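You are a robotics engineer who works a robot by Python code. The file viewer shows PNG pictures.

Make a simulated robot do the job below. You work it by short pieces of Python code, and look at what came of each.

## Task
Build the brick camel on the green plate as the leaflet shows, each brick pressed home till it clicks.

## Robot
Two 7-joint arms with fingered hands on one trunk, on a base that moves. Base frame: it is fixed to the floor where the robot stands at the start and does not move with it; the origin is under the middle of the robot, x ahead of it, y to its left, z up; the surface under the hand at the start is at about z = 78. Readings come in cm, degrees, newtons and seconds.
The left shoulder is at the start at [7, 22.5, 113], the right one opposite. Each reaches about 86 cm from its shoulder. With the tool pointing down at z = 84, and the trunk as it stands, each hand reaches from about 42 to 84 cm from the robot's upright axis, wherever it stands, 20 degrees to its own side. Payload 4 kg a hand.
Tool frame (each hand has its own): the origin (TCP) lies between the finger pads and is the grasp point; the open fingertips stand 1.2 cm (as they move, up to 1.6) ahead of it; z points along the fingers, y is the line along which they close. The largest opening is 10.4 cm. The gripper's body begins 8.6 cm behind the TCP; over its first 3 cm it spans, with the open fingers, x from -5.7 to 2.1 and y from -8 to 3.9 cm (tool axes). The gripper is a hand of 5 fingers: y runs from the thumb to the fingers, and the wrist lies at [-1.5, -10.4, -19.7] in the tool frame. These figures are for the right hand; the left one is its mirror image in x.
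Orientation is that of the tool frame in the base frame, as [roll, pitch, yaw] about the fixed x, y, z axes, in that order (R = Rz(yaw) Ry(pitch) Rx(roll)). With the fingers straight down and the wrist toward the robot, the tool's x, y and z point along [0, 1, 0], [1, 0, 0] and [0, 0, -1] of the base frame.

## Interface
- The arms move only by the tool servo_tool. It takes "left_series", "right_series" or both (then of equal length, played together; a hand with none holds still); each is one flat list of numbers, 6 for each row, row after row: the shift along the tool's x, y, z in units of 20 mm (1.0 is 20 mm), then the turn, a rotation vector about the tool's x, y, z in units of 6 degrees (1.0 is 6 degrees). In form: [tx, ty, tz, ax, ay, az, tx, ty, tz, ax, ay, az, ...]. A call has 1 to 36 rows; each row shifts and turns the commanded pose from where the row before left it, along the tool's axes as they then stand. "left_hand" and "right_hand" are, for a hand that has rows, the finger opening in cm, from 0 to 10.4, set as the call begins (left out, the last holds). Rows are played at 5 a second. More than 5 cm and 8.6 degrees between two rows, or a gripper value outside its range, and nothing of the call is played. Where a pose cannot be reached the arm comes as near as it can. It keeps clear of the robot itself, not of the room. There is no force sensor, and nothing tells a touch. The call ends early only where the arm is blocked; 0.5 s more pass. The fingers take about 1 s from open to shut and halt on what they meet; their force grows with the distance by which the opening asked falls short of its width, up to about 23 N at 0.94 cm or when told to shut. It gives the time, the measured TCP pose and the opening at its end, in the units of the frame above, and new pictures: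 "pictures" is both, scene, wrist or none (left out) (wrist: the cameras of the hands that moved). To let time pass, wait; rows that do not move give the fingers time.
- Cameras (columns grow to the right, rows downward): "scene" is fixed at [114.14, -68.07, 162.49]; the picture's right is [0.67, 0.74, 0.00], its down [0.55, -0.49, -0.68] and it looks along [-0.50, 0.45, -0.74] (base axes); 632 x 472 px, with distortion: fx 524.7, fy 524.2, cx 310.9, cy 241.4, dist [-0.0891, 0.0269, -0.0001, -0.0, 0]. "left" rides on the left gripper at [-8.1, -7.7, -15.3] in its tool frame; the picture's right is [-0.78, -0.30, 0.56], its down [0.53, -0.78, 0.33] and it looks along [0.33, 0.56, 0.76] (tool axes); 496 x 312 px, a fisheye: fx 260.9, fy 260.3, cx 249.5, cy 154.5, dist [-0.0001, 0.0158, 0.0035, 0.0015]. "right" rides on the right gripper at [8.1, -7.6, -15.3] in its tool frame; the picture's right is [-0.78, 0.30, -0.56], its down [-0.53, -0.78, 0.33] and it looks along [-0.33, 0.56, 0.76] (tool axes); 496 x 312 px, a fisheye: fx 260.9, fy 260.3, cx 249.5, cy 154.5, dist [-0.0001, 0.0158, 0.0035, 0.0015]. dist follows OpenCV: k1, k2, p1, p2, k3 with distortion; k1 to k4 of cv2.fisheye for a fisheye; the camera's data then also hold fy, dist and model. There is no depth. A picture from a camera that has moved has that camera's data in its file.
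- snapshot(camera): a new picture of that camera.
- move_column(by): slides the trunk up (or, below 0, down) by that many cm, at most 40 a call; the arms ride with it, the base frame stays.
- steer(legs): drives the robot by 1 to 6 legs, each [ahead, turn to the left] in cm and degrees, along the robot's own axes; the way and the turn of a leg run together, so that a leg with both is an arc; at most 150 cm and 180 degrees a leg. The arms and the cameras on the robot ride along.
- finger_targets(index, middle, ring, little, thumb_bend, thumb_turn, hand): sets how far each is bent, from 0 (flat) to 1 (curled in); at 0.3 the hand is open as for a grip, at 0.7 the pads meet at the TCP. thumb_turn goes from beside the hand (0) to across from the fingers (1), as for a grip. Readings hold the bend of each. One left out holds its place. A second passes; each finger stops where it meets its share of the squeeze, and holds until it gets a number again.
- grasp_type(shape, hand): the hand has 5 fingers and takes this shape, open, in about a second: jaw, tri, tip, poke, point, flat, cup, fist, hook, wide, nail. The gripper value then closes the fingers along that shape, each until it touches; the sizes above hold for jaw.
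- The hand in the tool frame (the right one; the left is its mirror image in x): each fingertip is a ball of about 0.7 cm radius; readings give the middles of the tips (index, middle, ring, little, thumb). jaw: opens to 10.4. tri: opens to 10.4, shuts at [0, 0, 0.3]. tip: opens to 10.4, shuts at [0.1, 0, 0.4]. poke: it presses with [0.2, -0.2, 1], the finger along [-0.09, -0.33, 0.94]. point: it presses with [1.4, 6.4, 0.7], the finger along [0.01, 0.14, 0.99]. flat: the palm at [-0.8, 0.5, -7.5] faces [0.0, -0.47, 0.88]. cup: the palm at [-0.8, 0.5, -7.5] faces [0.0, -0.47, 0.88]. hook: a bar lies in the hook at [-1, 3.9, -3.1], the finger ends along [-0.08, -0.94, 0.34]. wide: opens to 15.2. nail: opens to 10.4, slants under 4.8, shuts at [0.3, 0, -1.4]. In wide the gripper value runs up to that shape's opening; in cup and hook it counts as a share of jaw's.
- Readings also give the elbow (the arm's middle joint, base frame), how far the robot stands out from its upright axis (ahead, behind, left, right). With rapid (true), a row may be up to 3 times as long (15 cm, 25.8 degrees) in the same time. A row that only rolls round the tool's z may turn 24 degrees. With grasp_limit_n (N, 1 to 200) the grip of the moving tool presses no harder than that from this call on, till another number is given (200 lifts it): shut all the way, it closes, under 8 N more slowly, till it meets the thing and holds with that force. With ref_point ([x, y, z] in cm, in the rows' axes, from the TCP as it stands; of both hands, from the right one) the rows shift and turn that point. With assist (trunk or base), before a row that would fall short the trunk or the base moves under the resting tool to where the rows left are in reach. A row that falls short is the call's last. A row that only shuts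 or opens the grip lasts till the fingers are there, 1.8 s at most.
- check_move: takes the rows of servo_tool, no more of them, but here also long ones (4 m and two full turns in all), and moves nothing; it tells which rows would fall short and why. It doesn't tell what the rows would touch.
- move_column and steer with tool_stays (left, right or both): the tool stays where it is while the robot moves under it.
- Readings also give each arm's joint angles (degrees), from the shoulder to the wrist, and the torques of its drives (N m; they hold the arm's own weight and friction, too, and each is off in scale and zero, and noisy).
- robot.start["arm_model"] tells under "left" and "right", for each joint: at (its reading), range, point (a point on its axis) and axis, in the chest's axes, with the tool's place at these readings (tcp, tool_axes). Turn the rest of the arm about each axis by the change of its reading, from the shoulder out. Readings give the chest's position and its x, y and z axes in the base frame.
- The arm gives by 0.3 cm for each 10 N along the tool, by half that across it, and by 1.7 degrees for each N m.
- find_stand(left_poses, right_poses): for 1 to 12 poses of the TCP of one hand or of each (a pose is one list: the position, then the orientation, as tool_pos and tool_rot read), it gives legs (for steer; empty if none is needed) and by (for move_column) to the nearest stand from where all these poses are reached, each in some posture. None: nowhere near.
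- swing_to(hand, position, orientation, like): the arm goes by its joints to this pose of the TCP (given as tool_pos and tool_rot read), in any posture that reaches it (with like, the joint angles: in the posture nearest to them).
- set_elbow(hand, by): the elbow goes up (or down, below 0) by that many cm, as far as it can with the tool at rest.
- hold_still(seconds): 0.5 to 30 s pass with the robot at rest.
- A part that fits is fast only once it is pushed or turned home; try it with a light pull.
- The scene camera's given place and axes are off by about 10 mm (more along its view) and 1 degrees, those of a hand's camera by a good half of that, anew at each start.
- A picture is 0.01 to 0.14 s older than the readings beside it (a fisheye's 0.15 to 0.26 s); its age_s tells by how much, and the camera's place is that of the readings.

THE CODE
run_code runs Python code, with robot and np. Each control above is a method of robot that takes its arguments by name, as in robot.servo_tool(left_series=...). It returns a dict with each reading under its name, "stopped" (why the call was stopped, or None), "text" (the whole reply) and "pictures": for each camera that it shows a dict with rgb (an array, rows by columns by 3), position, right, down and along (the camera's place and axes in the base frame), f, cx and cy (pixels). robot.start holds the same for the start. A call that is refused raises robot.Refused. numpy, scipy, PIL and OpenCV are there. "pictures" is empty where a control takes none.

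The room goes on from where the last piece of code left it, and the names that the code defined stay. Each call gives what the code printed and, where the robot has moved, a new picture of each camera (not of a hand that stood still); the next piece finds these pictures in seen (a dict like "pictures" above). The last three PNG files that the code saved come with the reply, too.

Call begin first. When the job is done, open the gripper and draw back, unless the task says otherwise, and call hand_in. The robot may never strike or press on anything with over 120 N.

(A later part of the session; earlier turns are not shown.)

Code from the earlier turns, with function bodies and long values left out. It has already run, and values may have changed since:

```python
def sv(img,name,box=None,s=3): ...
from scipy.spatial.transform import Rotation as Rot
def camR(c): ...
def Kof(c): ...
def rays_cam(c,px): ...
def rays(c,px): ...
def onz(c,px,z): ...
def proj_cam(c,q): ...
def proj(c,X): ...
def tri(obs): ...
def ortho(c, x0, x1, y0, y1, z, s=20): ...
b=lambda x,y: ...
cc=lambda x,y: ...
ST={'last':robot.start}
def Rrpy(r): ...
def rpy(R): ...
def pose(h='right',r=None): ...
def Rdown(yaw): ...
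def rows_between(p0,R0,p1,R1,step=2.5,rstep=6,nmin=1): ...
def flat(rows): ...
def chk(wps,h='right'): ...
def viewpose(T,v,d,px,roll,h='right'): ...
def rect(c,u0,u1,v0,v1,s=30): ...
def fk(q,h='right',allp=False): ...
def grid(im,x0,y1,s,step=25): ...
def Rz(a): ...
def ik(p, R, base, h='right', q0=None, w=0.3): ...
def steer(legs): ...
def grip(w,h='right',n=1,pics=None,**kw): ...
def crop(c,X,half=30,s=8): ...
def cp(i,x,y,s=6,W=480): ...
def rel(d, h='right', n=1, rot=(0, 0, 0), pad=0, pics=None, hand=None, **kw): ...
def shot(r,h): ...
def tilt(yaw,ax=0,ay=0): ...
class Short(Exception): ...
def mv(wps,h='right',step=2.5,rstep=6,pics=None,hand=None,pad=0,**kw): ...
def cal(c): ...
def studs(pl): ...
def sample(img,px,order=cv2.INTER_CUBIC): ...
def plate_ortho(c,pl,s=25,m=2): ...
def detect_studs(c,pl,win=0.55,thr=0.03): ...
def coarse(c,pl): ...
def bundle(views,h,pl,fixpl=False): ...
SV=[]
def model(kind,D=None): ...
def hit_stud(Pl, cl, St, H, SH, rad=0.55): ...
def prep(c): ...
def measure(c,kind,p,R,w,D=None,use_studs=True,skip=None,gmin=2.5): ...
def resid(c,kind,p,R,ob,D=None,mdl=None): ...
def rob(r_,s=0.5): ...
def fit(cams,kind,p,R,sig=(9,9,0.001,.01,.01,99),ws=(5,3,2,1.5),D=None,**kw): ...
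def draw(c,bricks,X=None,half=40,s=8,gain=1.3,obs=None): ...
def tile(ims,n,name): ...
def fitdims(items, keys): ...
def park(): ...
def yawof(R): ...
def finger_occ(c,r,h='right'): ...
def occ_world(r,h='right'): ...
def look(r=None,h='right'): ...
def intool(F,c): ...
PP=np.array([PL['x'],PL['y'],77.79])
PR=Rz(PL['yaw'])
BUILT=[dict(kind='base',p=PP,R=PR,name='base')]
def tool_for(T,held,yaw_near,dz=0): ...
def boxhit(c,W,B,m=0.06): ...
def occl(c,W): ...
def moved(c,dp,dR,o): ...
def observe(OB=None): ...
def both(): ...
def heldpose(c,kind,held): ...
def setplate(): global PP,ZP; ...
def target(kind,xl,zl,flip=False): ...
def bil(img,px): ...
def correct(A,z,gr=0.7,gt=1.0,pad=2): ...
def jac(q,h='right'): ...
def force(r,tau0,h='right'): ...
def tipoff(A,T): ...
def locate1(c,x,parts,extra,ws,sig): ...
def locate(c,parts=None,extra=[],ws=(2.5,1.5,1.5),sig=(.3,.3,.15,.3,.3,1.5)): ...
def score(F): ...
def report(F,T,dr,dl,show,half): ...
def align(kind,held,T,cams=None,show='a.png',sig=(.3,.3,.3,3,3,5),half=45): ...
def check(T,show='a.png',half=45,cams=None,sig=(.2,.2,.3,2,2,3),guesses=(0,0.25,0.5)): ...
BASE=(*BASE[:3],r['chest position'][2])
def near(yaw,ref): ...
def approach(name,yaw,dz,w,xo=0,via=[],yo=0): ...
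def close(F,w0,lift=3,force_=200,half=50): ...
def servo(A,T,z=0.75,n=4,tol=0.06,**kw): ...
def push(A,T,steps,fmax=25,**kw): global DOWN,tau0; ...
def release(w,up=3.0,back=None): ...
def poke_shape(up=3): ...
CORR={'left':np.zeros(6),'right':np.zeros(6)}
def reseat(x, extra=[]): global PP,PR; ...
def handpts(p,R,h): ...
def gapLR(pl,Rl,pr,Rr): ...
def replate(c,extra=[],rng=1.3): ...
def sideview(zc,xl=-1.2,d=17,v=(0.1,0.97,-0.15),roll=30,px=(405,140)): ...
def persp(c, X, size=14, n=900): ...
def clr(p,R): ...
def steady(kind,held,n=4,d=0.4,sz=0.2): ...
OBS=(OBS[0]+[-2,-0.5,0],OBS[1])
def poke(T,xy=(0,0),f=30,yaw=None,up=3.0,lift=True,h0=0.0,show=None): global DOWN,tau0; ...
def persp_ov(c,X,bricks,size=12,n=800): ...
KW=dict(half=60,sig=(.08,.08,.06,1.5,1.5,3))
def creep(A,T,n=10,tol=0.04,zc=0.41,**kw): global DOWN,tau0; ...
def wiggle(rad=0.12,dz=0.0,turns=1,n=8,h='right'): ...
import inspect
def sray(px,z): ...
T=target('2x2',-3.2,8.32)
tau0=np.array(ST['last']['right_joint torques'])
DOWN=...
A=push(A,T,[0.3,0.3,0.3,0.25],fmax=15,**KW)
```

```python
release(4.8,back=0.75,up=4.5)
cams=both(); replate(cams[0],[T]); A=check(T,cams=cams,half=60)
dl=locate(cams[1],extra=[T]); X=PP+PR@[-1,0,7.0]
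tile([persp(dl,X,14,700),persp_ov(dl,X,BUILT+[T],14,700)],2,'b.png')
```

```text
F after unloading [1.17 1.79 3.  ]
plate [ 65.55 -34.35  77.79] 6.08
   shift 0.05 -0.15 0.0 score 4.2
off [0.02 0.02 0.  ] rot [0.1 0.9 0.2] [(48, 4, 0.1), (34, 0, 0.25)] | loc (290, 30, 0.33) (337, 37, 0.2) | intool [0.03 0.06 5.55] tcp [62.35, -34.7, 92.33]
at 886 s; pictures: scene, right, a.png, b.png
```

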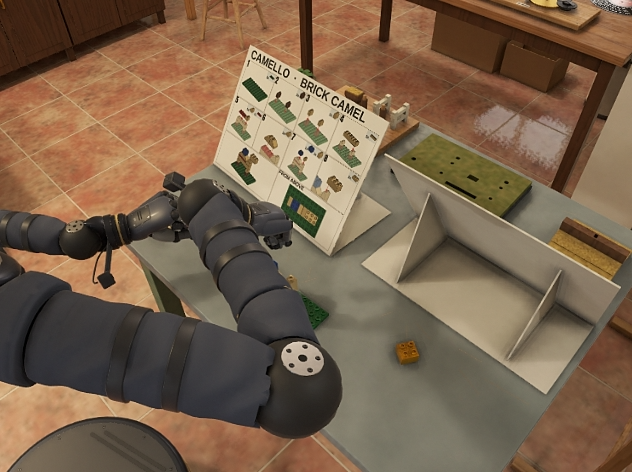

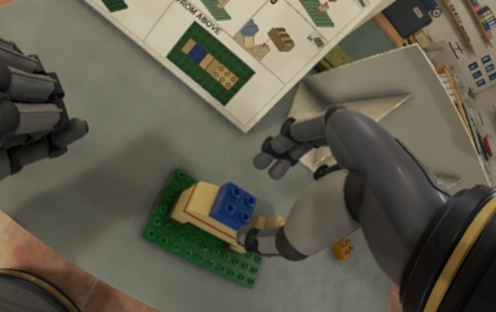

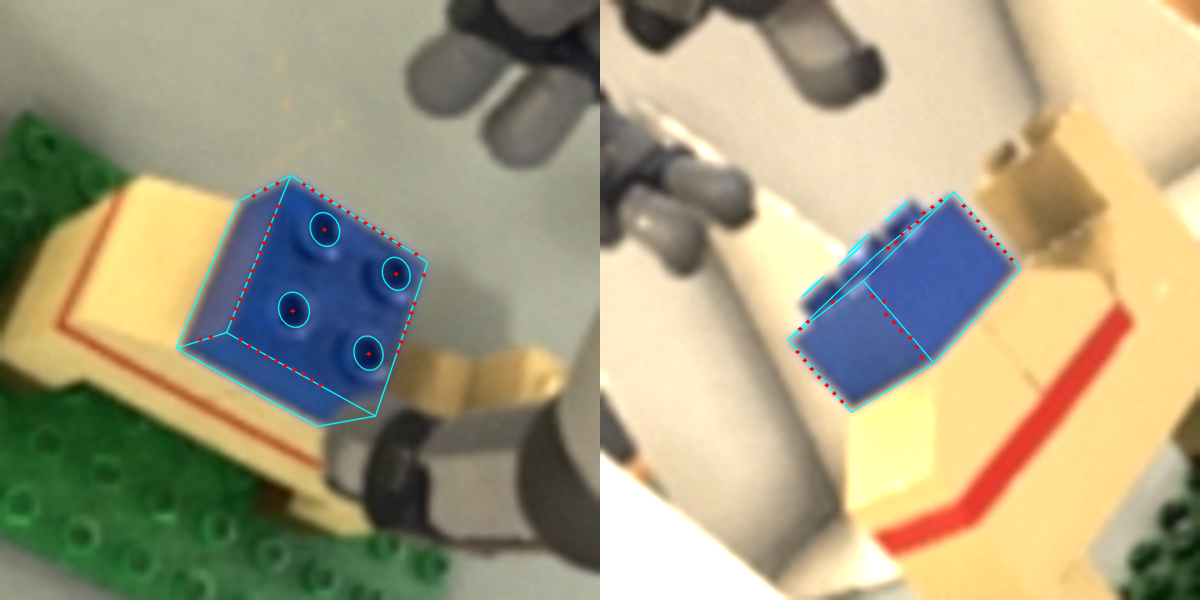

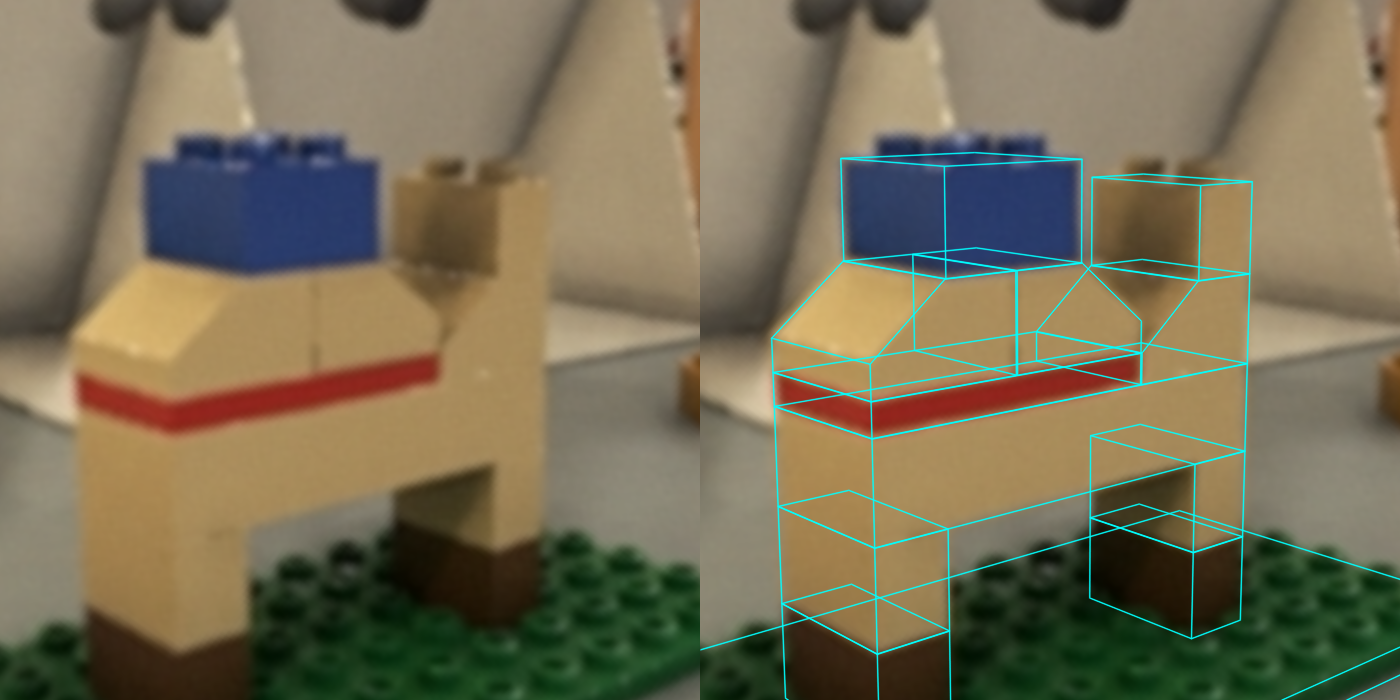

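```python
T['name']='blue'; BUILT.append(T)
park()
q0=ST['last']['right_joint angles']; print(q0, ST['last'].get('chest_pos'))
for P,y in [([55,-36,95],186),([45,-38,94],180),([31.3,-40.1,90],170),([31.3,-40.1,84.3],170),([31.3,-40.1,79.3],170),([68.4,-34,95],186),([68.4,-34,91.5],186),([68.4,-34,89.5],186)]:
    print(P,y,ik(np.array(P),Rdown(y),BASE,'right',q0=q0))
```

```text
[58.2, 70.7, -72.7, 128.5, 38.1, -74.9, 75.7] None
[55, -36, 95] 186 (array([ 76.41,  57.91, -87.81, 128.36,  41.58, -84.02,  86.78]), np.float64(0.003911916003603249), np.float64(15.637423241242828))
[45, -38, 94] 180 (array([  88.56,   34.95, -102.66,  119.77,   46.64,  -89.92,  108.54]), np.float64(0.003512738370820737), np.float64(24.228597705167985))
[31.3, -40.1, 90] 170 (array([  86.35,    5.91, -105.95,   93.72,   53.08,  -93.05,  122.01]), np.float64(0.003712793697095891), np.float64(21.954794362918093))
[31.3, -40.1, 84.3] 170 (array([  73.58,    6.35, -101.11,   89.18,   40.46,  -94.43,  117.99]), np.float64(0.0037675126372055095), np.float64(20.570610353297468))
[31.3, -40.1, 79.3] 170 (array([ 60.15,   6.17, -92.64,  83.62,  26.21, -94.67, 110.81]), np.float64(0.0038592095434304653), np.float64(20.331389064093315))
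[68.4, -34, 95] 186 (array([ 47.63,  81.94, -58.36, 128.88,  45.41, -68.06,  67.12]), np.float64(0.0034768044747440323), np.float64(15.117534153329814))
[68.4, -34, 91.5] 186 (array([ 39.56,  80.07, -56.24, 127.04,  39.38, -65.11,  69.11]), np.float64(0.002847931031694474), np.float64(16.959473330104856))
[68.4, -34, 89.5] 186 (array([ 35.16,  78.67, -54.92, 125.65,  36.05, -63.61,  70.  ]), np.float64(0.0025005947104598655), np.float64(18.346442719962383))
at 890 s; pictures: scene, left
```

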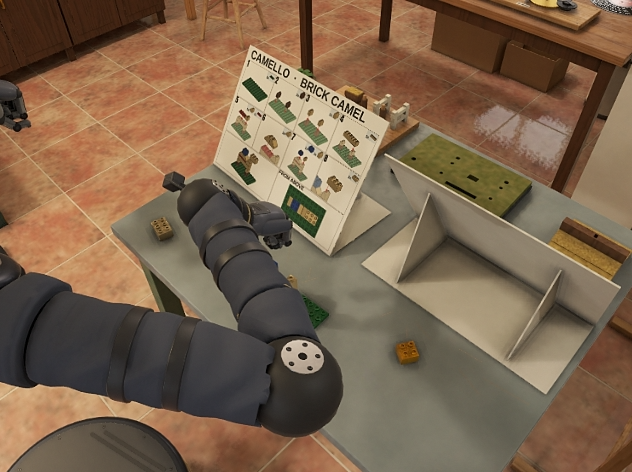

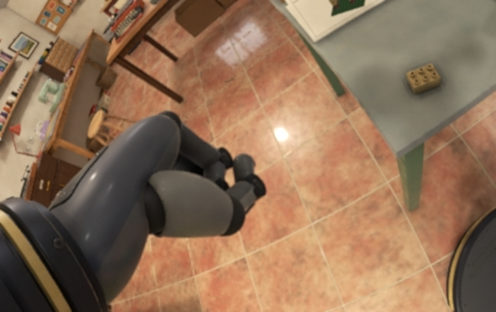

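```python
p,R=pose()
F=approach('head',170,1.5,5.2,xo=1.15,via=[(np.r_[p[:2],93.5],R),(np.array([50,-35,93]),Rdown(190)),(np.array([38,-38,88]),Rdown(180))])
```

```text
[ 32.28 -40.19  77.79] -10.1 [(86, 5, 0.27)] intool [-0.9  -0.24  6.48]
[ 32.15 -40.09  77.79] -10.6 [(83, 6, 0.35)] intool [-1.03  0.13  3.76]
[ 32.22 -40.19  77.79] -10.0 [(88, 4, 0.27)] intool [-1.27  0.05  1.62]
[54.3, 5.4, -84.3, 82.9, 19.2, -97.3, 104.7]
at 896 s; pictures: scene, right, a.png
```

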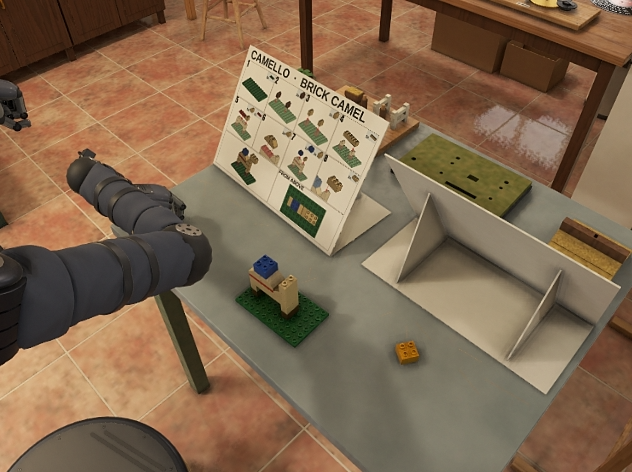

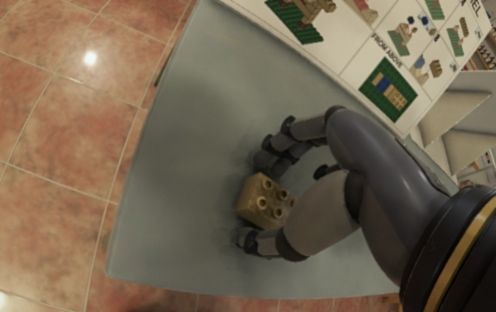

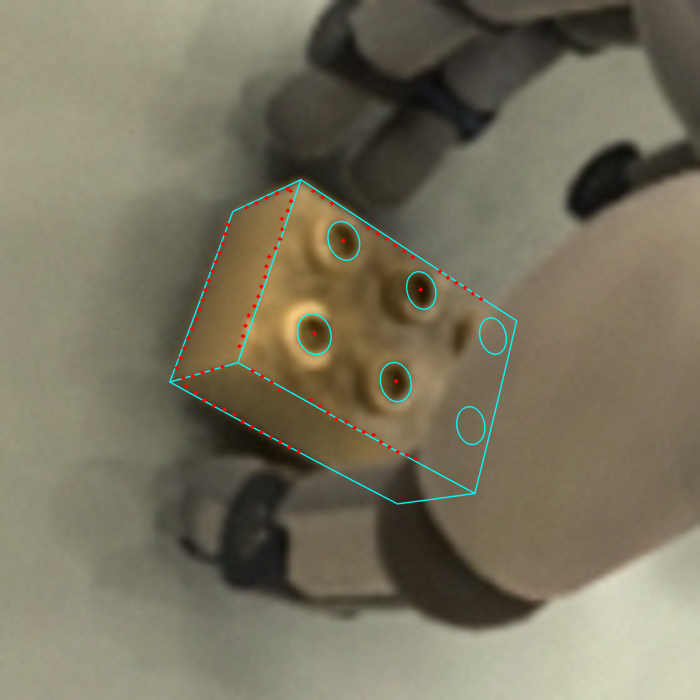

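```python
R=pose()[1]; rel(R@[-0.2,0.03,0.1],n=1,pad=2)
HELD=close(F,4.0,force_=14,half=60)
T=target('2x3',4.0,9.6)
p1,R1=tool_for(T,HELD,186,2.0); print(p1,yawof(R1),rpy(R1),PR.T@(p1-PP)); print(ik(p1,R1,BASE,'right',q0=[39.56,80.07,-56.24,127.04,39.38,-65.11,69.11]))
```

```text
2.5 [[0.92, 1.92, 0.45], [-0.77, 2.0, 0.39], [-2.56, -0.43, -6.44], [-3.68, -0.62, -7.01], [0.02, -2.23, 0.36]]
[(62, 4, 0.25)] [-1.11  0.04  1.45] [-179.5     0.21  179.42]
2.5 [(61, 4, 0.15)] [-1.17  0.01  1.48] [178.71   1.31 179.51]
[ 68.39 -34.08  91.54] -174.38178849026784 [ 178.72   -1.32 -174.38] [ 2.86 -0.03 13.75]
(array([ 35.7 ,  80.97, -53.22, 127.79,  37.74, -63.24,  70.97]), np.float64(0.0029954343262726057), np.float64(16.206897614938867))
at 901 s; pictures: scene, right, a.png
```

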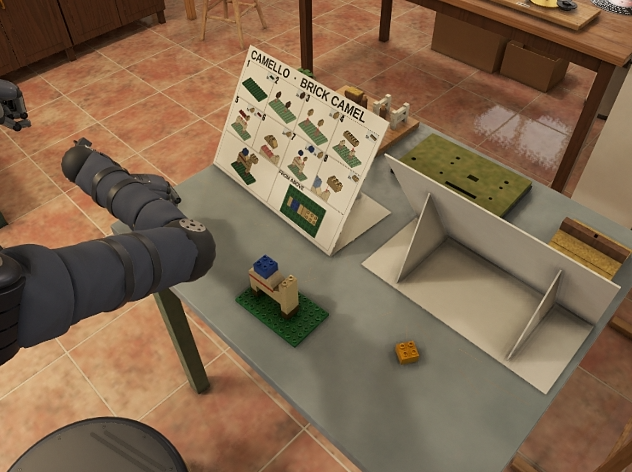

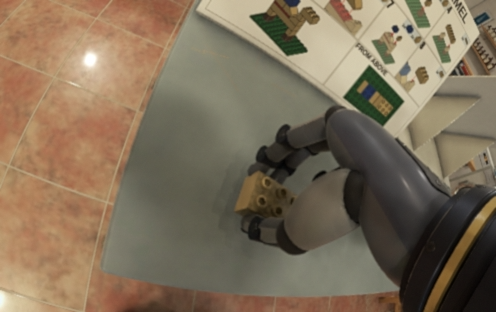

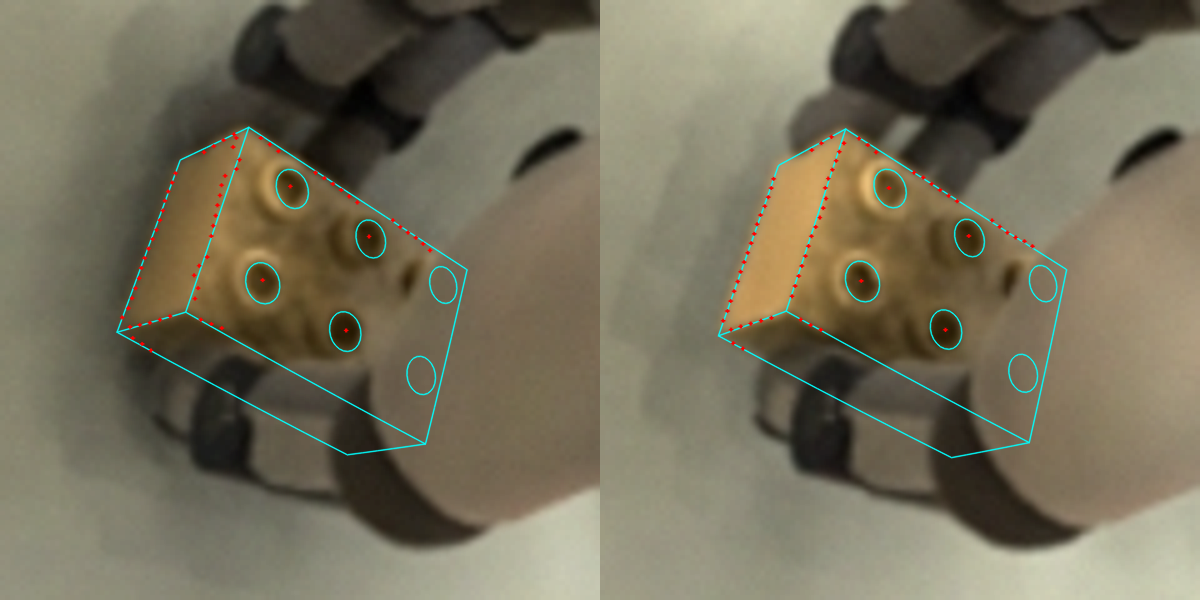

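```python
p,R=pose()
r=mv([(np.array([38,-38,90]),Rdown(180)),(np.array([50,-34,94]),Rdown(188)),(np.r_[p1[:2],94],R1),(p1+[0,0,0.2],R1)],pad=2)
print(r['right_joint angles'],r['right_gripper_width'])
OBS2=(OBS[0]+[2,0.5,1.5],OBS[1]); observe(OBS2); CORR['left']=np.array([-0.05,-0.1,-0.1,0.5,0.15,0.1])
cams=both(); replate(cams[0],[T])
A=align('2x3',HELD,T,cams=cams,**KW)
```

```text
err [ 0.04 -0.38  0.31] [ 0.01  0.08 -0.12]
[51.3, 82.8, -69.2, 129.1, 38.3, -62.6, 73.6] 2.5
plate [ 65.53 -34.2   77.79] 6.08
   shift 0.0 0.15 0.0 score 5.5
off [-0.12 -0.62  2.51] rot [ 1.   1.1 -0. ] [(62, 3, 0.13), (47, 0, 0.22)] | loc (374, 35, 0.2) (400, 39, 0.17) | intool [-1.14 -0.04  1.44] tcp [68.36, -34.38, 91.96]
at 910 s; pictures: scene, right, left, a.png
```

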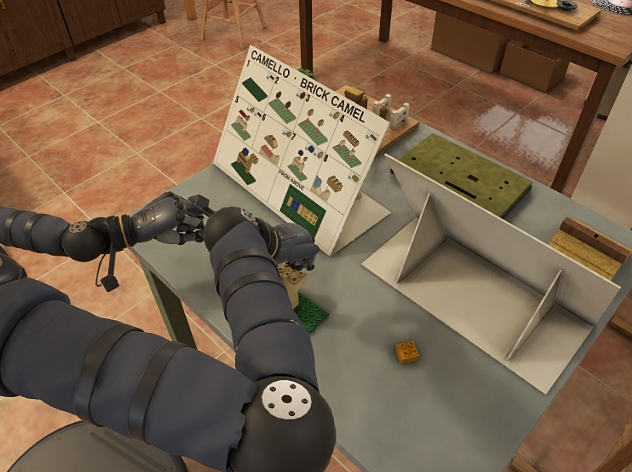

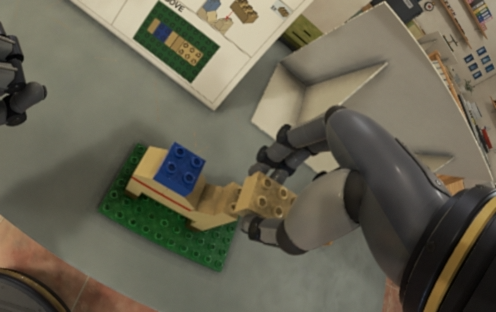

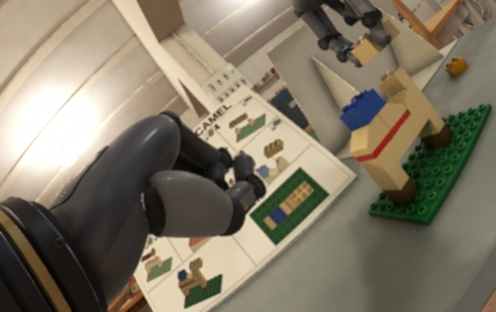

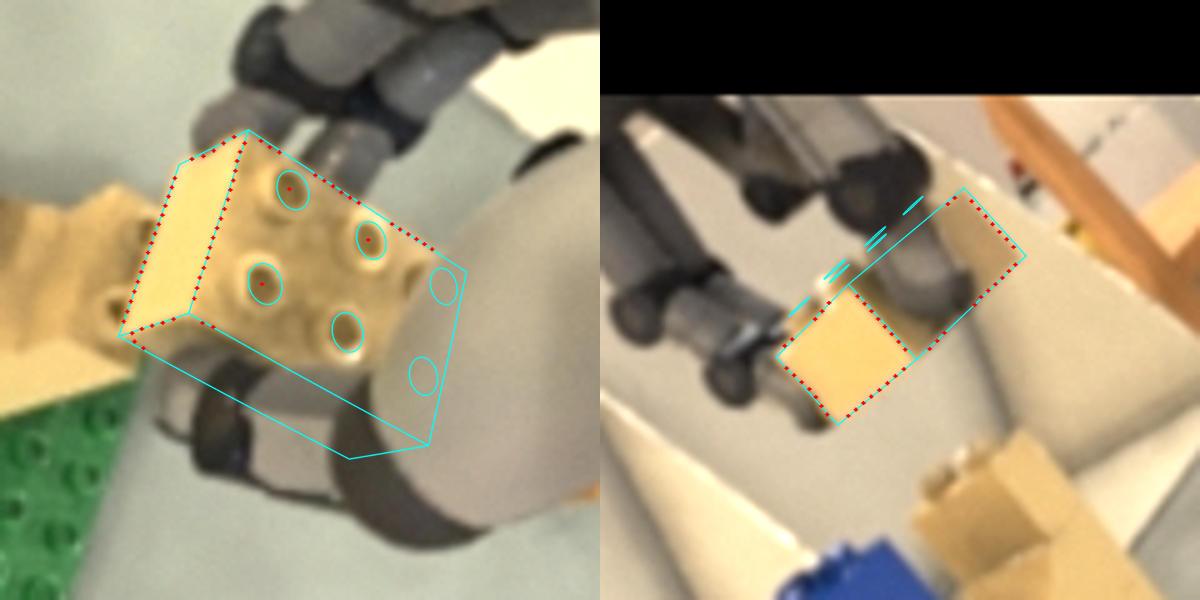

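```python
correct(A,1.4,gr=0.7,gt=1.0); A=align('2x3',A['held'],T,**KW)
A=servo(A,T,0.7,tol=0.05,**KW)
```

```text
off [0.03 0.02 1.33] rot [ 0.3  0.  -0.2] [(62, 3, 0.14), (36, 0, 0.19)] | loc (395, 34, 0.18) (403, 39, 0.16) | intool [-1.14 -0.05  1.42] tcp [68.47, -33.68, 90.73]
off [-0.02  0.13  0.77] rot [ 0.   0.2 -0.1] [(62, 4, 0.13), (33, 0, 0.21)] | loc (400, 35, 0.19) (403, 39, 0.15) | intool [-1.12 -0.06  1.42] tcp [68.52, -33.71, 90.1]
off [ 0.01 -0.    0.65] rot [ 0.1 -0.  -0.2] [(62, 4, 0.13), (35, 0, 0.27)] | loc (395, 35, 0.19) (401, 39, 0.16) | intool [-1.14 -0.06  1.42] tcp [68.56, -33.75, 90.03]
at 914 s; pictures: scene, right, a.png
```

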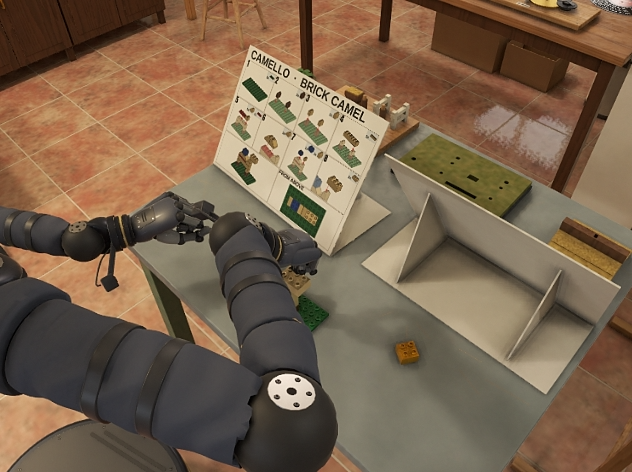

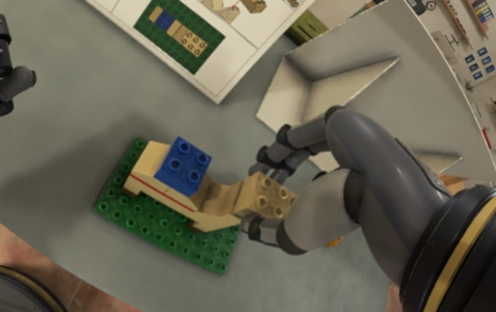

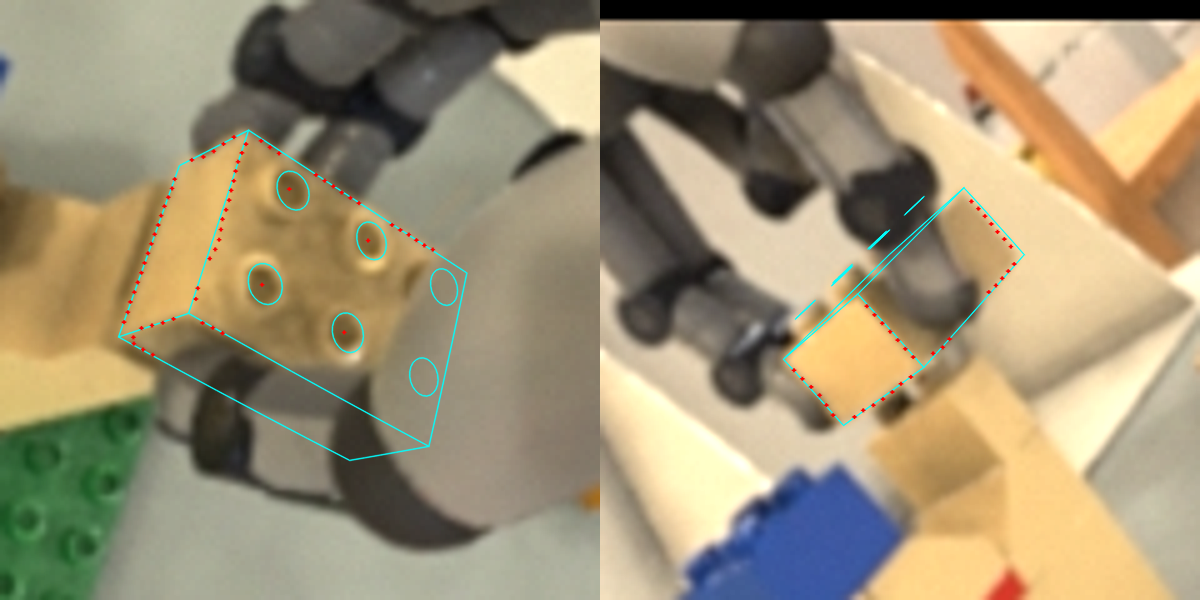

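```python
DOWN=0; tau0=np.array(ST['last']['right_joint torques'])
A=push(A,T,[0.25,0.2],fmax=4,**KW)
```

```text
off [-0.02  0.09  0.43] rot [-0.2  0.5  0.1] [(60, 4, 0.13), (34, 0, 0.22)] | loc (397, 35, 0.18) (403, 39, 0.17) | intool [-1.15 -0.04  1.44] tcp [68.4, -33.74, 89.84]
    down 0.25 F [-0.51 -0.16  1.36]
off [-0.01  0.08  0.4 ] rot [-0.6  1.  -0.3] [(62, 3, 0.13), (34, 0, 0.24)] | loc (398, 35, 0.16) (406, 39, 0.14) | intool [-1.13 -0.04  1.41] tcp [68.5, -33.65, 89.84]
    down 0.45 F [ 0.18 -0.91  5.23]
at 916 s; pictures: scene, a.png
```

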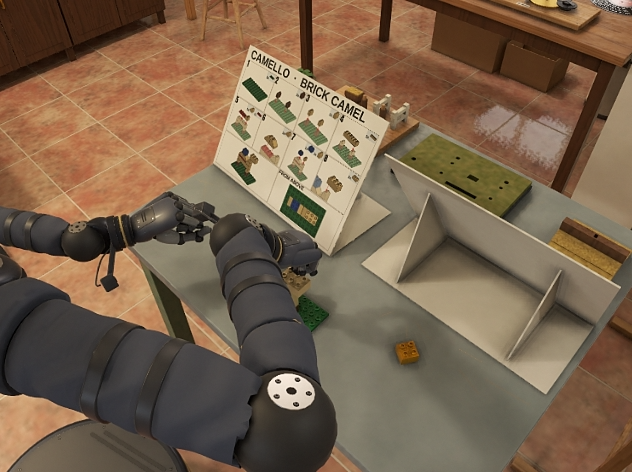

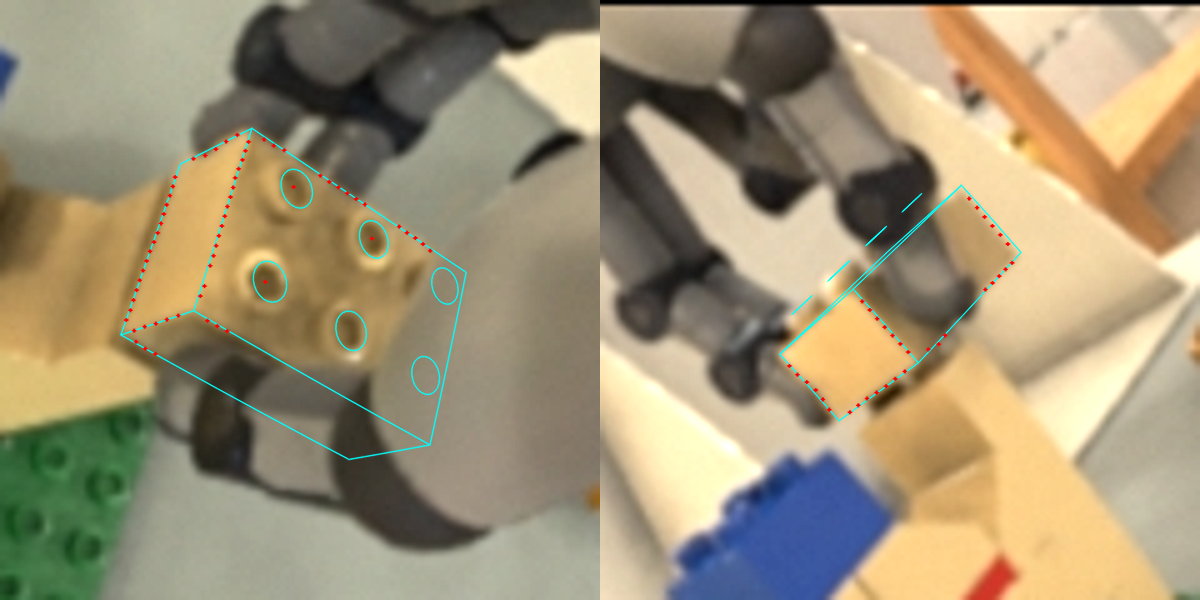

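```python
rel([0,0,0.12],n=1,pad=1); DOWN-=0.12
rel(PR@[0.0,-0.13,0],n=2,pad=2); A=align('2x3',A['held'],T,**KW); print(force(ST['last'],tau0))
```

```text
off [ 0.02 -0.02  0.32] rot [-0.1  1.4  1.2] [(63, 4, 0.17), (33, 0, 0.3)] | loc (394, 35, 0.17) (407, 39, 0.15) | intool [-1.15 -0.04  1.43] tcp [68.48, -33.81, 89.67]
[-0.09  0.58  2.48]
at 917 s; pictures: scene, a.png
```

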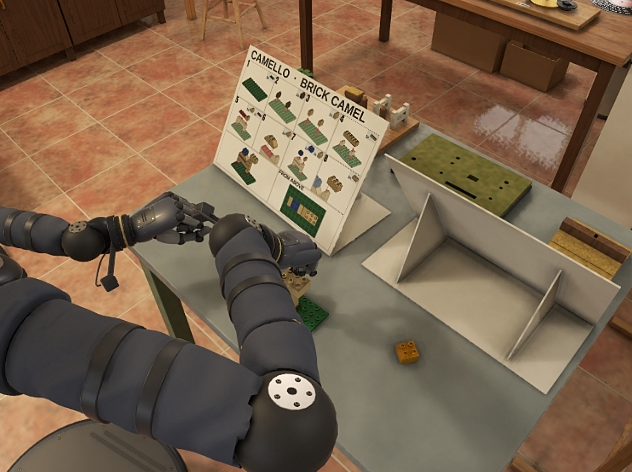

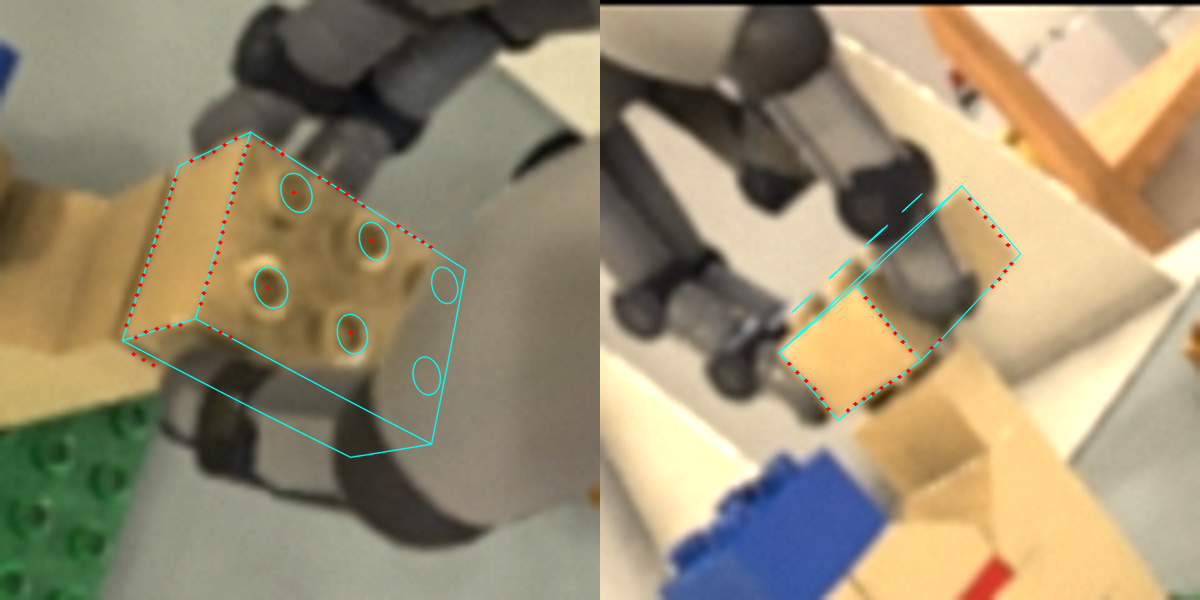

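```python
for s_ in (0.25,0.25,0.25):
    A=push(A,T,[s_],fmax=12,**KW)
    if abs(A['er'][1])>5 or force(ST['last'],tau0)[2]>11: break
```

```text
off [ 0.03 -0.03  0.26] rot [0.3 2.  0.4] [(64, 3, 0.12), (33, 0, 0.23)] | loc (395, 35, 0.19) (401, 39, 0.16) | intool [-1.13 -0.05  1.42] tcp [68.53, -33.81, 89.62]
    down 0.58 F [ 0.67 -0.27  5.03]
off [ 0.02 -0.03  0.06] rot [0.3 2.2 0.4] [(63, 4, 0.21), (33, 0, 0.31)] | loc (391, 35, 0.19) (396, 40, 0.17) | intool [-1.13 -0.06  1.41] tcp [68.46, -33.93, 89.41]
    down 0.83 F [ 0.6  -0.09  5.93]
off [ 0.01 -0.02 -0.02] rot [-0.7  1.1  0.6] [(44, 4, 0.15), (23, 0, 0.28)] | loc (395, 35, 0.18) (398, 40, 0.16) | intool [-1.15 -0.04  1.39] tcp [68.51, -33.9, 89.37]
    down 1.08 F [2.04 0.74 8.61]
at 921 s; pictures: scene, right, a.png
```

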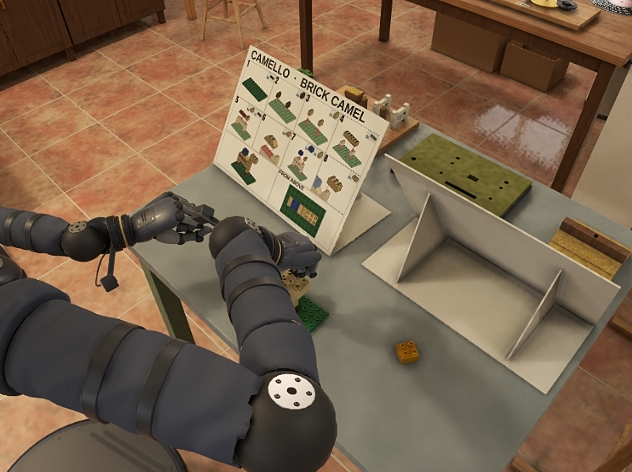

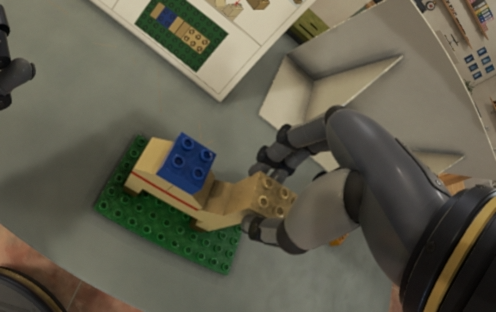

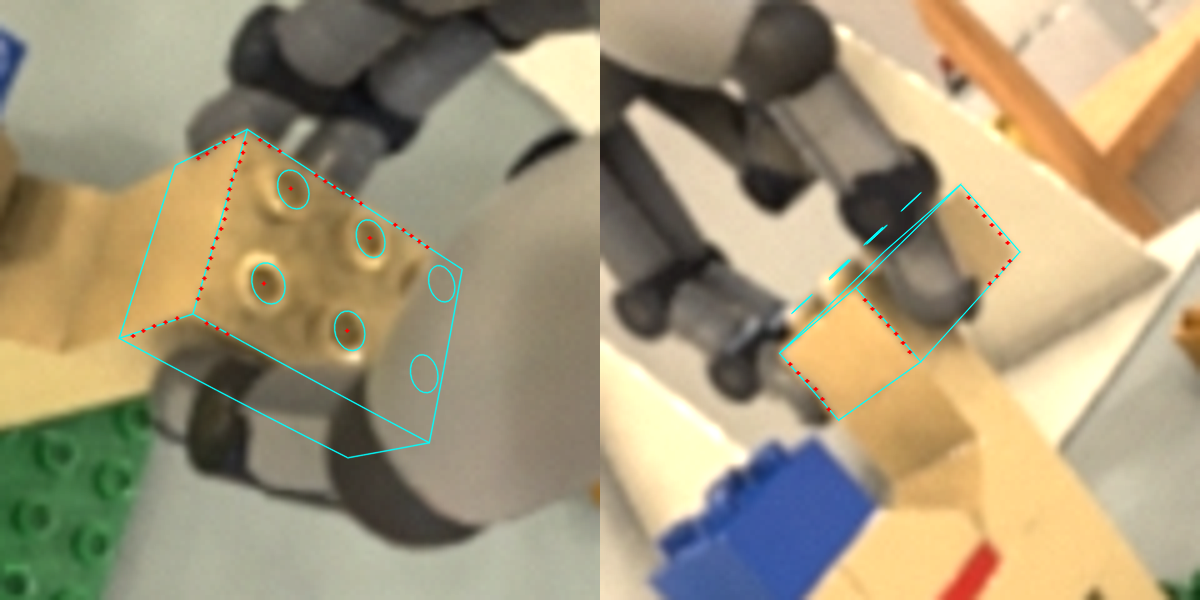

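```python
A=push(A,T,[0.25],fmax=14,**KW)
release(4.8,back=0.55,up=4.5)
cams=both(); A=check(T,cams=cams,half=60)
dl=locate(cams[1],extra=[T]); X=PP+PR@[-0.5,0,7.0]
tile([persp(dl,X,16,700),persp_ov(dl,X,BUILT+[T],16,700)],2,'b.png')
```

```text
off [ 0.02 -0.02 -0.02] rot [-0.7  0.1  0.4] [(43, 4, 0.16), (23, 0, 0.34)] | loc (396, 35, 0.2) (401, 40, 0.16) | intool [-1.16 -0.05  1.35] tcp [68.51, -33.88, 89.33]
    down 1.33 F [ 2.26 -0.96 11.97]
F after unloading [1.34 0.77 3.73]
off [-0.06 -0.03  0.03] rot [-0.2  0.4  0.5] [(55, 5, 0.13), (38, 0, 0.21)] | loc (340, 35, 0.19) (396, 39, 0.15) | intool [-1.06 -0.25  5.72] tcp [68.32, -33.82, 93.84]
at 927 s; pictures: scene, right, a.png, b.png
```

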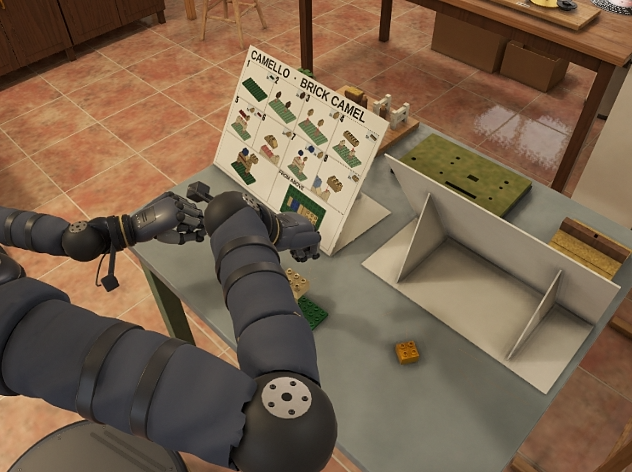

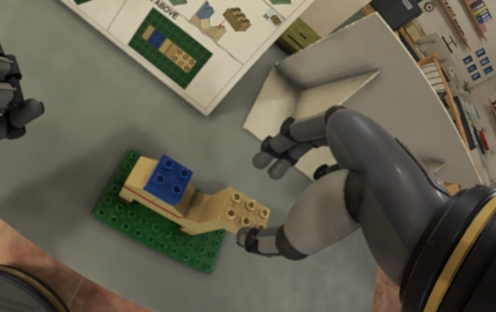

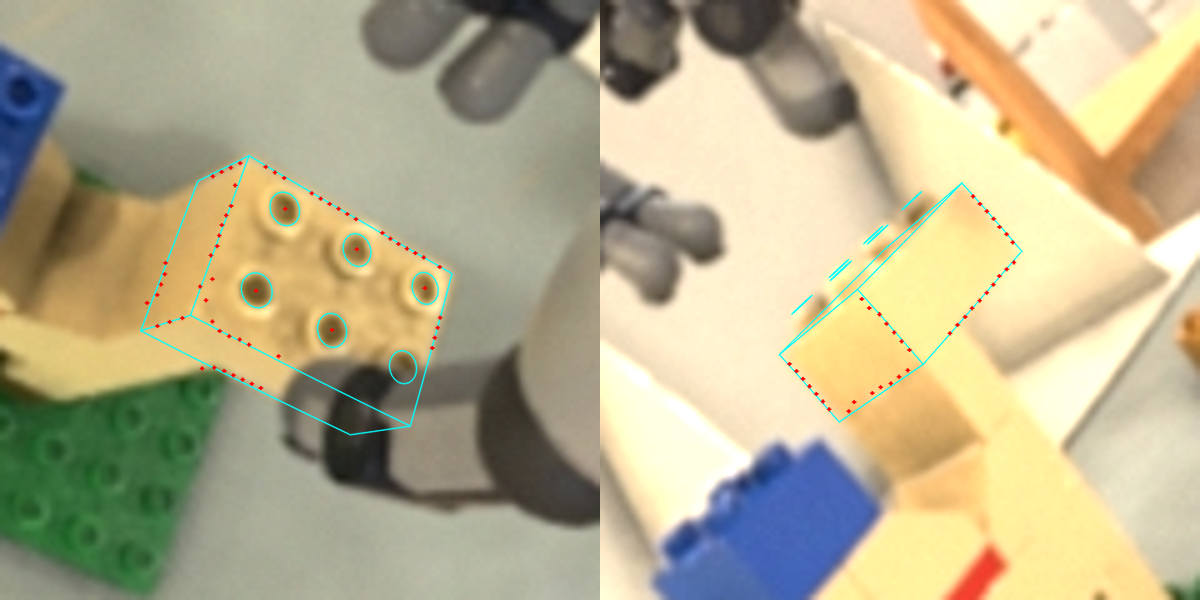

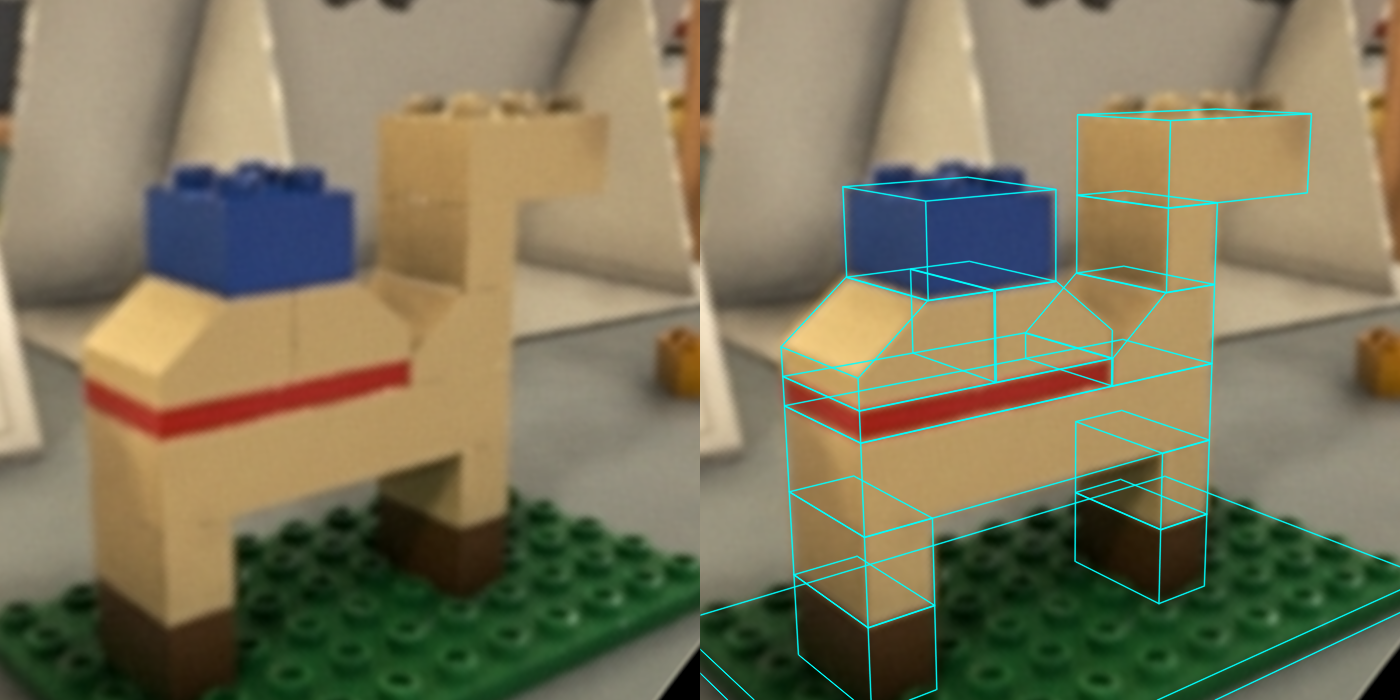

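```python
T['name']='head'; BUILT.append(T)
p,R=pose(); q0=ST['last']['right_joint angles']
for P,y in [([72,-33,97],195),([84,-34,96],215),([88,-38,96],215)]:
    print(P,y,ik(np.array(P),Rdown(y),BASE,'right',q0=q0))
r=mv([(np.array([72,-33,96]),Rdown(195)),(np.array([86,-34,96]),Rdown(215))],pad=2,pics='wrist')
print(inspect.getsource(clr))
SV=sideview(85.0,xl=-0.4,roll=35,d=20); print(clr(*SV)); print(pose('left')[0])
```

```text
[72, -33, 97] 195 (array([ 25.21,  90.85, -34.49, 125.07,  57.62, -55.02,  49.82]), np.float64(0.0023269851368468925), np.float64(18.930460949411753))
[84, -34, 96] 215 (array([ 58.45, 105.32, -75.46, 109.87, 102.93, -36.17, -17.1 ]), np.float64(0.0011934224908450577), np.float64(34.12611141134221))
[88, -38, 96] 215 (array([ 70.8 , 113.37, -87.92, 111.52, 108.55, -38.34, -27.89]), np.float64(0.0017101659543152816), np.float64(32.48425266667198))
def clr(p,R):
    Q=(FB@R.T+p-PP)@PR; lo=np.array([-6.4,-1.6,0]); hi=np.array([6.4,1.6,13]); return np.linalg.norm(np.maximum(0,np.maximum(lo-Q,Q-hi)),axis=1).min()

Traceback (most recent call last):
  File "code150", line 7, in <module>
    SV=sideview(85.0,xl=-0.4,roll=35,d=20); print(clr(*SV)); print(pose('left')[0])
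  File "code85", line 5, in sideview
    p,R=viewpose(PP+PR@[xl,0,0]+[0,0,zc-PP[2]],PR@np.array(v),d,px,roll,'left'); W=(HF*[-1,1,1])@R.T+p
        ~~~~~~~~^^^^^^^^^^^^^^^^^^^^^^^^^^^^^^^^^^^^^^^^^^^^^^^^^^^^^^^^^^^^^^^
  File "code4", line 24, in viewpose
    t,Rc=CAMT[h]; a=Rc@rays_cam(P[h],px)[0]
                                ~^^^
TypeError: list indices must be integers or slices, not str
at 929 s; pictures: scene, right
```

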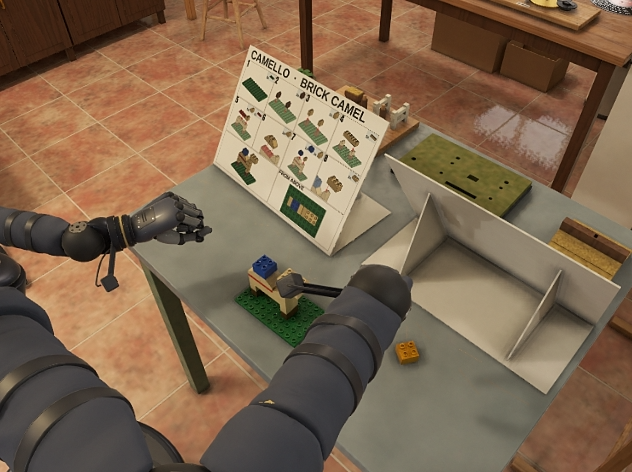

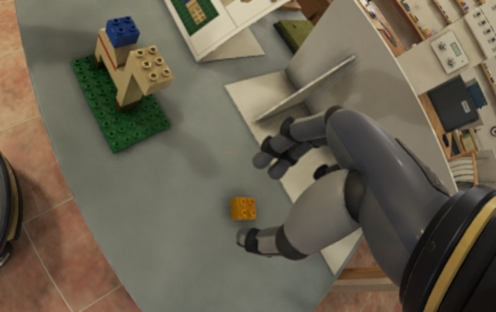

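```python
P=robot.start['pictures']; print(list(P))
SV=sideview(85.0,xl=-0.4,roll=35,d=20); print(clr(*SV)); p0,R0=pose('left'); print(p0)
from scipy.spatial.transform import Slerp
via=(np.array([min(p0[0],SV[0][0])-2,SV[0][1]-3,max(p0[2],SV[0][2])+3]),SV[1])
for a,b in (((p0,R0),via),(via,SV)):
    sl=Slerp([0,1],Rot.from_matrix([a[1],b[1]]))
    print([round(clr(a[0]+(b[0]-a[0])*t,sl(t).as_matrix()),1) for t in np.linspace(0,1,6)])
print(via[0])
```

```text
['scene', 'right', 'left']
side [ 54.25 -38.78  89.09] [ 48.55 -60.99  84.62] [ 67.57 -37.41  99.43] 0.0 14
2.691049664226202
[ 48.81 -37.55  89.38]
[np.float64(7.2), np.float64(7.9), np.float64(8.7), np.float64(9.5), np.float64(10.4), np.float64(11.2)]
[np.float64(11.2), np.float64(9.4), np.float64(7.7), np.float64(6.0), np.float64(4.3), np.float64(2.7)]
[ 46.81 -41.78  92.38]
at 929 s; pictures: none, as the robot has not moved
```

```python
SV=sideview(84.5,xl=-0.4,roll=35,d=22); print(clr(*SV))
via=(np.array([47,SV[0][1]-3,92.4]),SV[1])
r=mv([via,SV],'left',step=2,pad=3,pics='wrist')
cl=look(r,'left'); CORR['left']=np.array([-0.05,-0.1,-0.1,0.5,0.15,0.1]); dl=locate(cl); print(dl['lq'],dl['corr'])
X=PP+PR@[0,0,6.2]
tile([persp(dl,X,17,800),persp_ov(dl,X,BUILT,17,800)],2,'a.png')
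```

```text
side [ 54.26 -40.75  88.89] [ 48.55 -62.97  84.42] [ 67.58 -39.38  99.23] 0.0 15
3.8803361585867946
(465, 37, 0.19) [-0.02  0.03 -0.04  0.4   0.49  0.33]
at 932 s; pictures: scene, left, a.png
```

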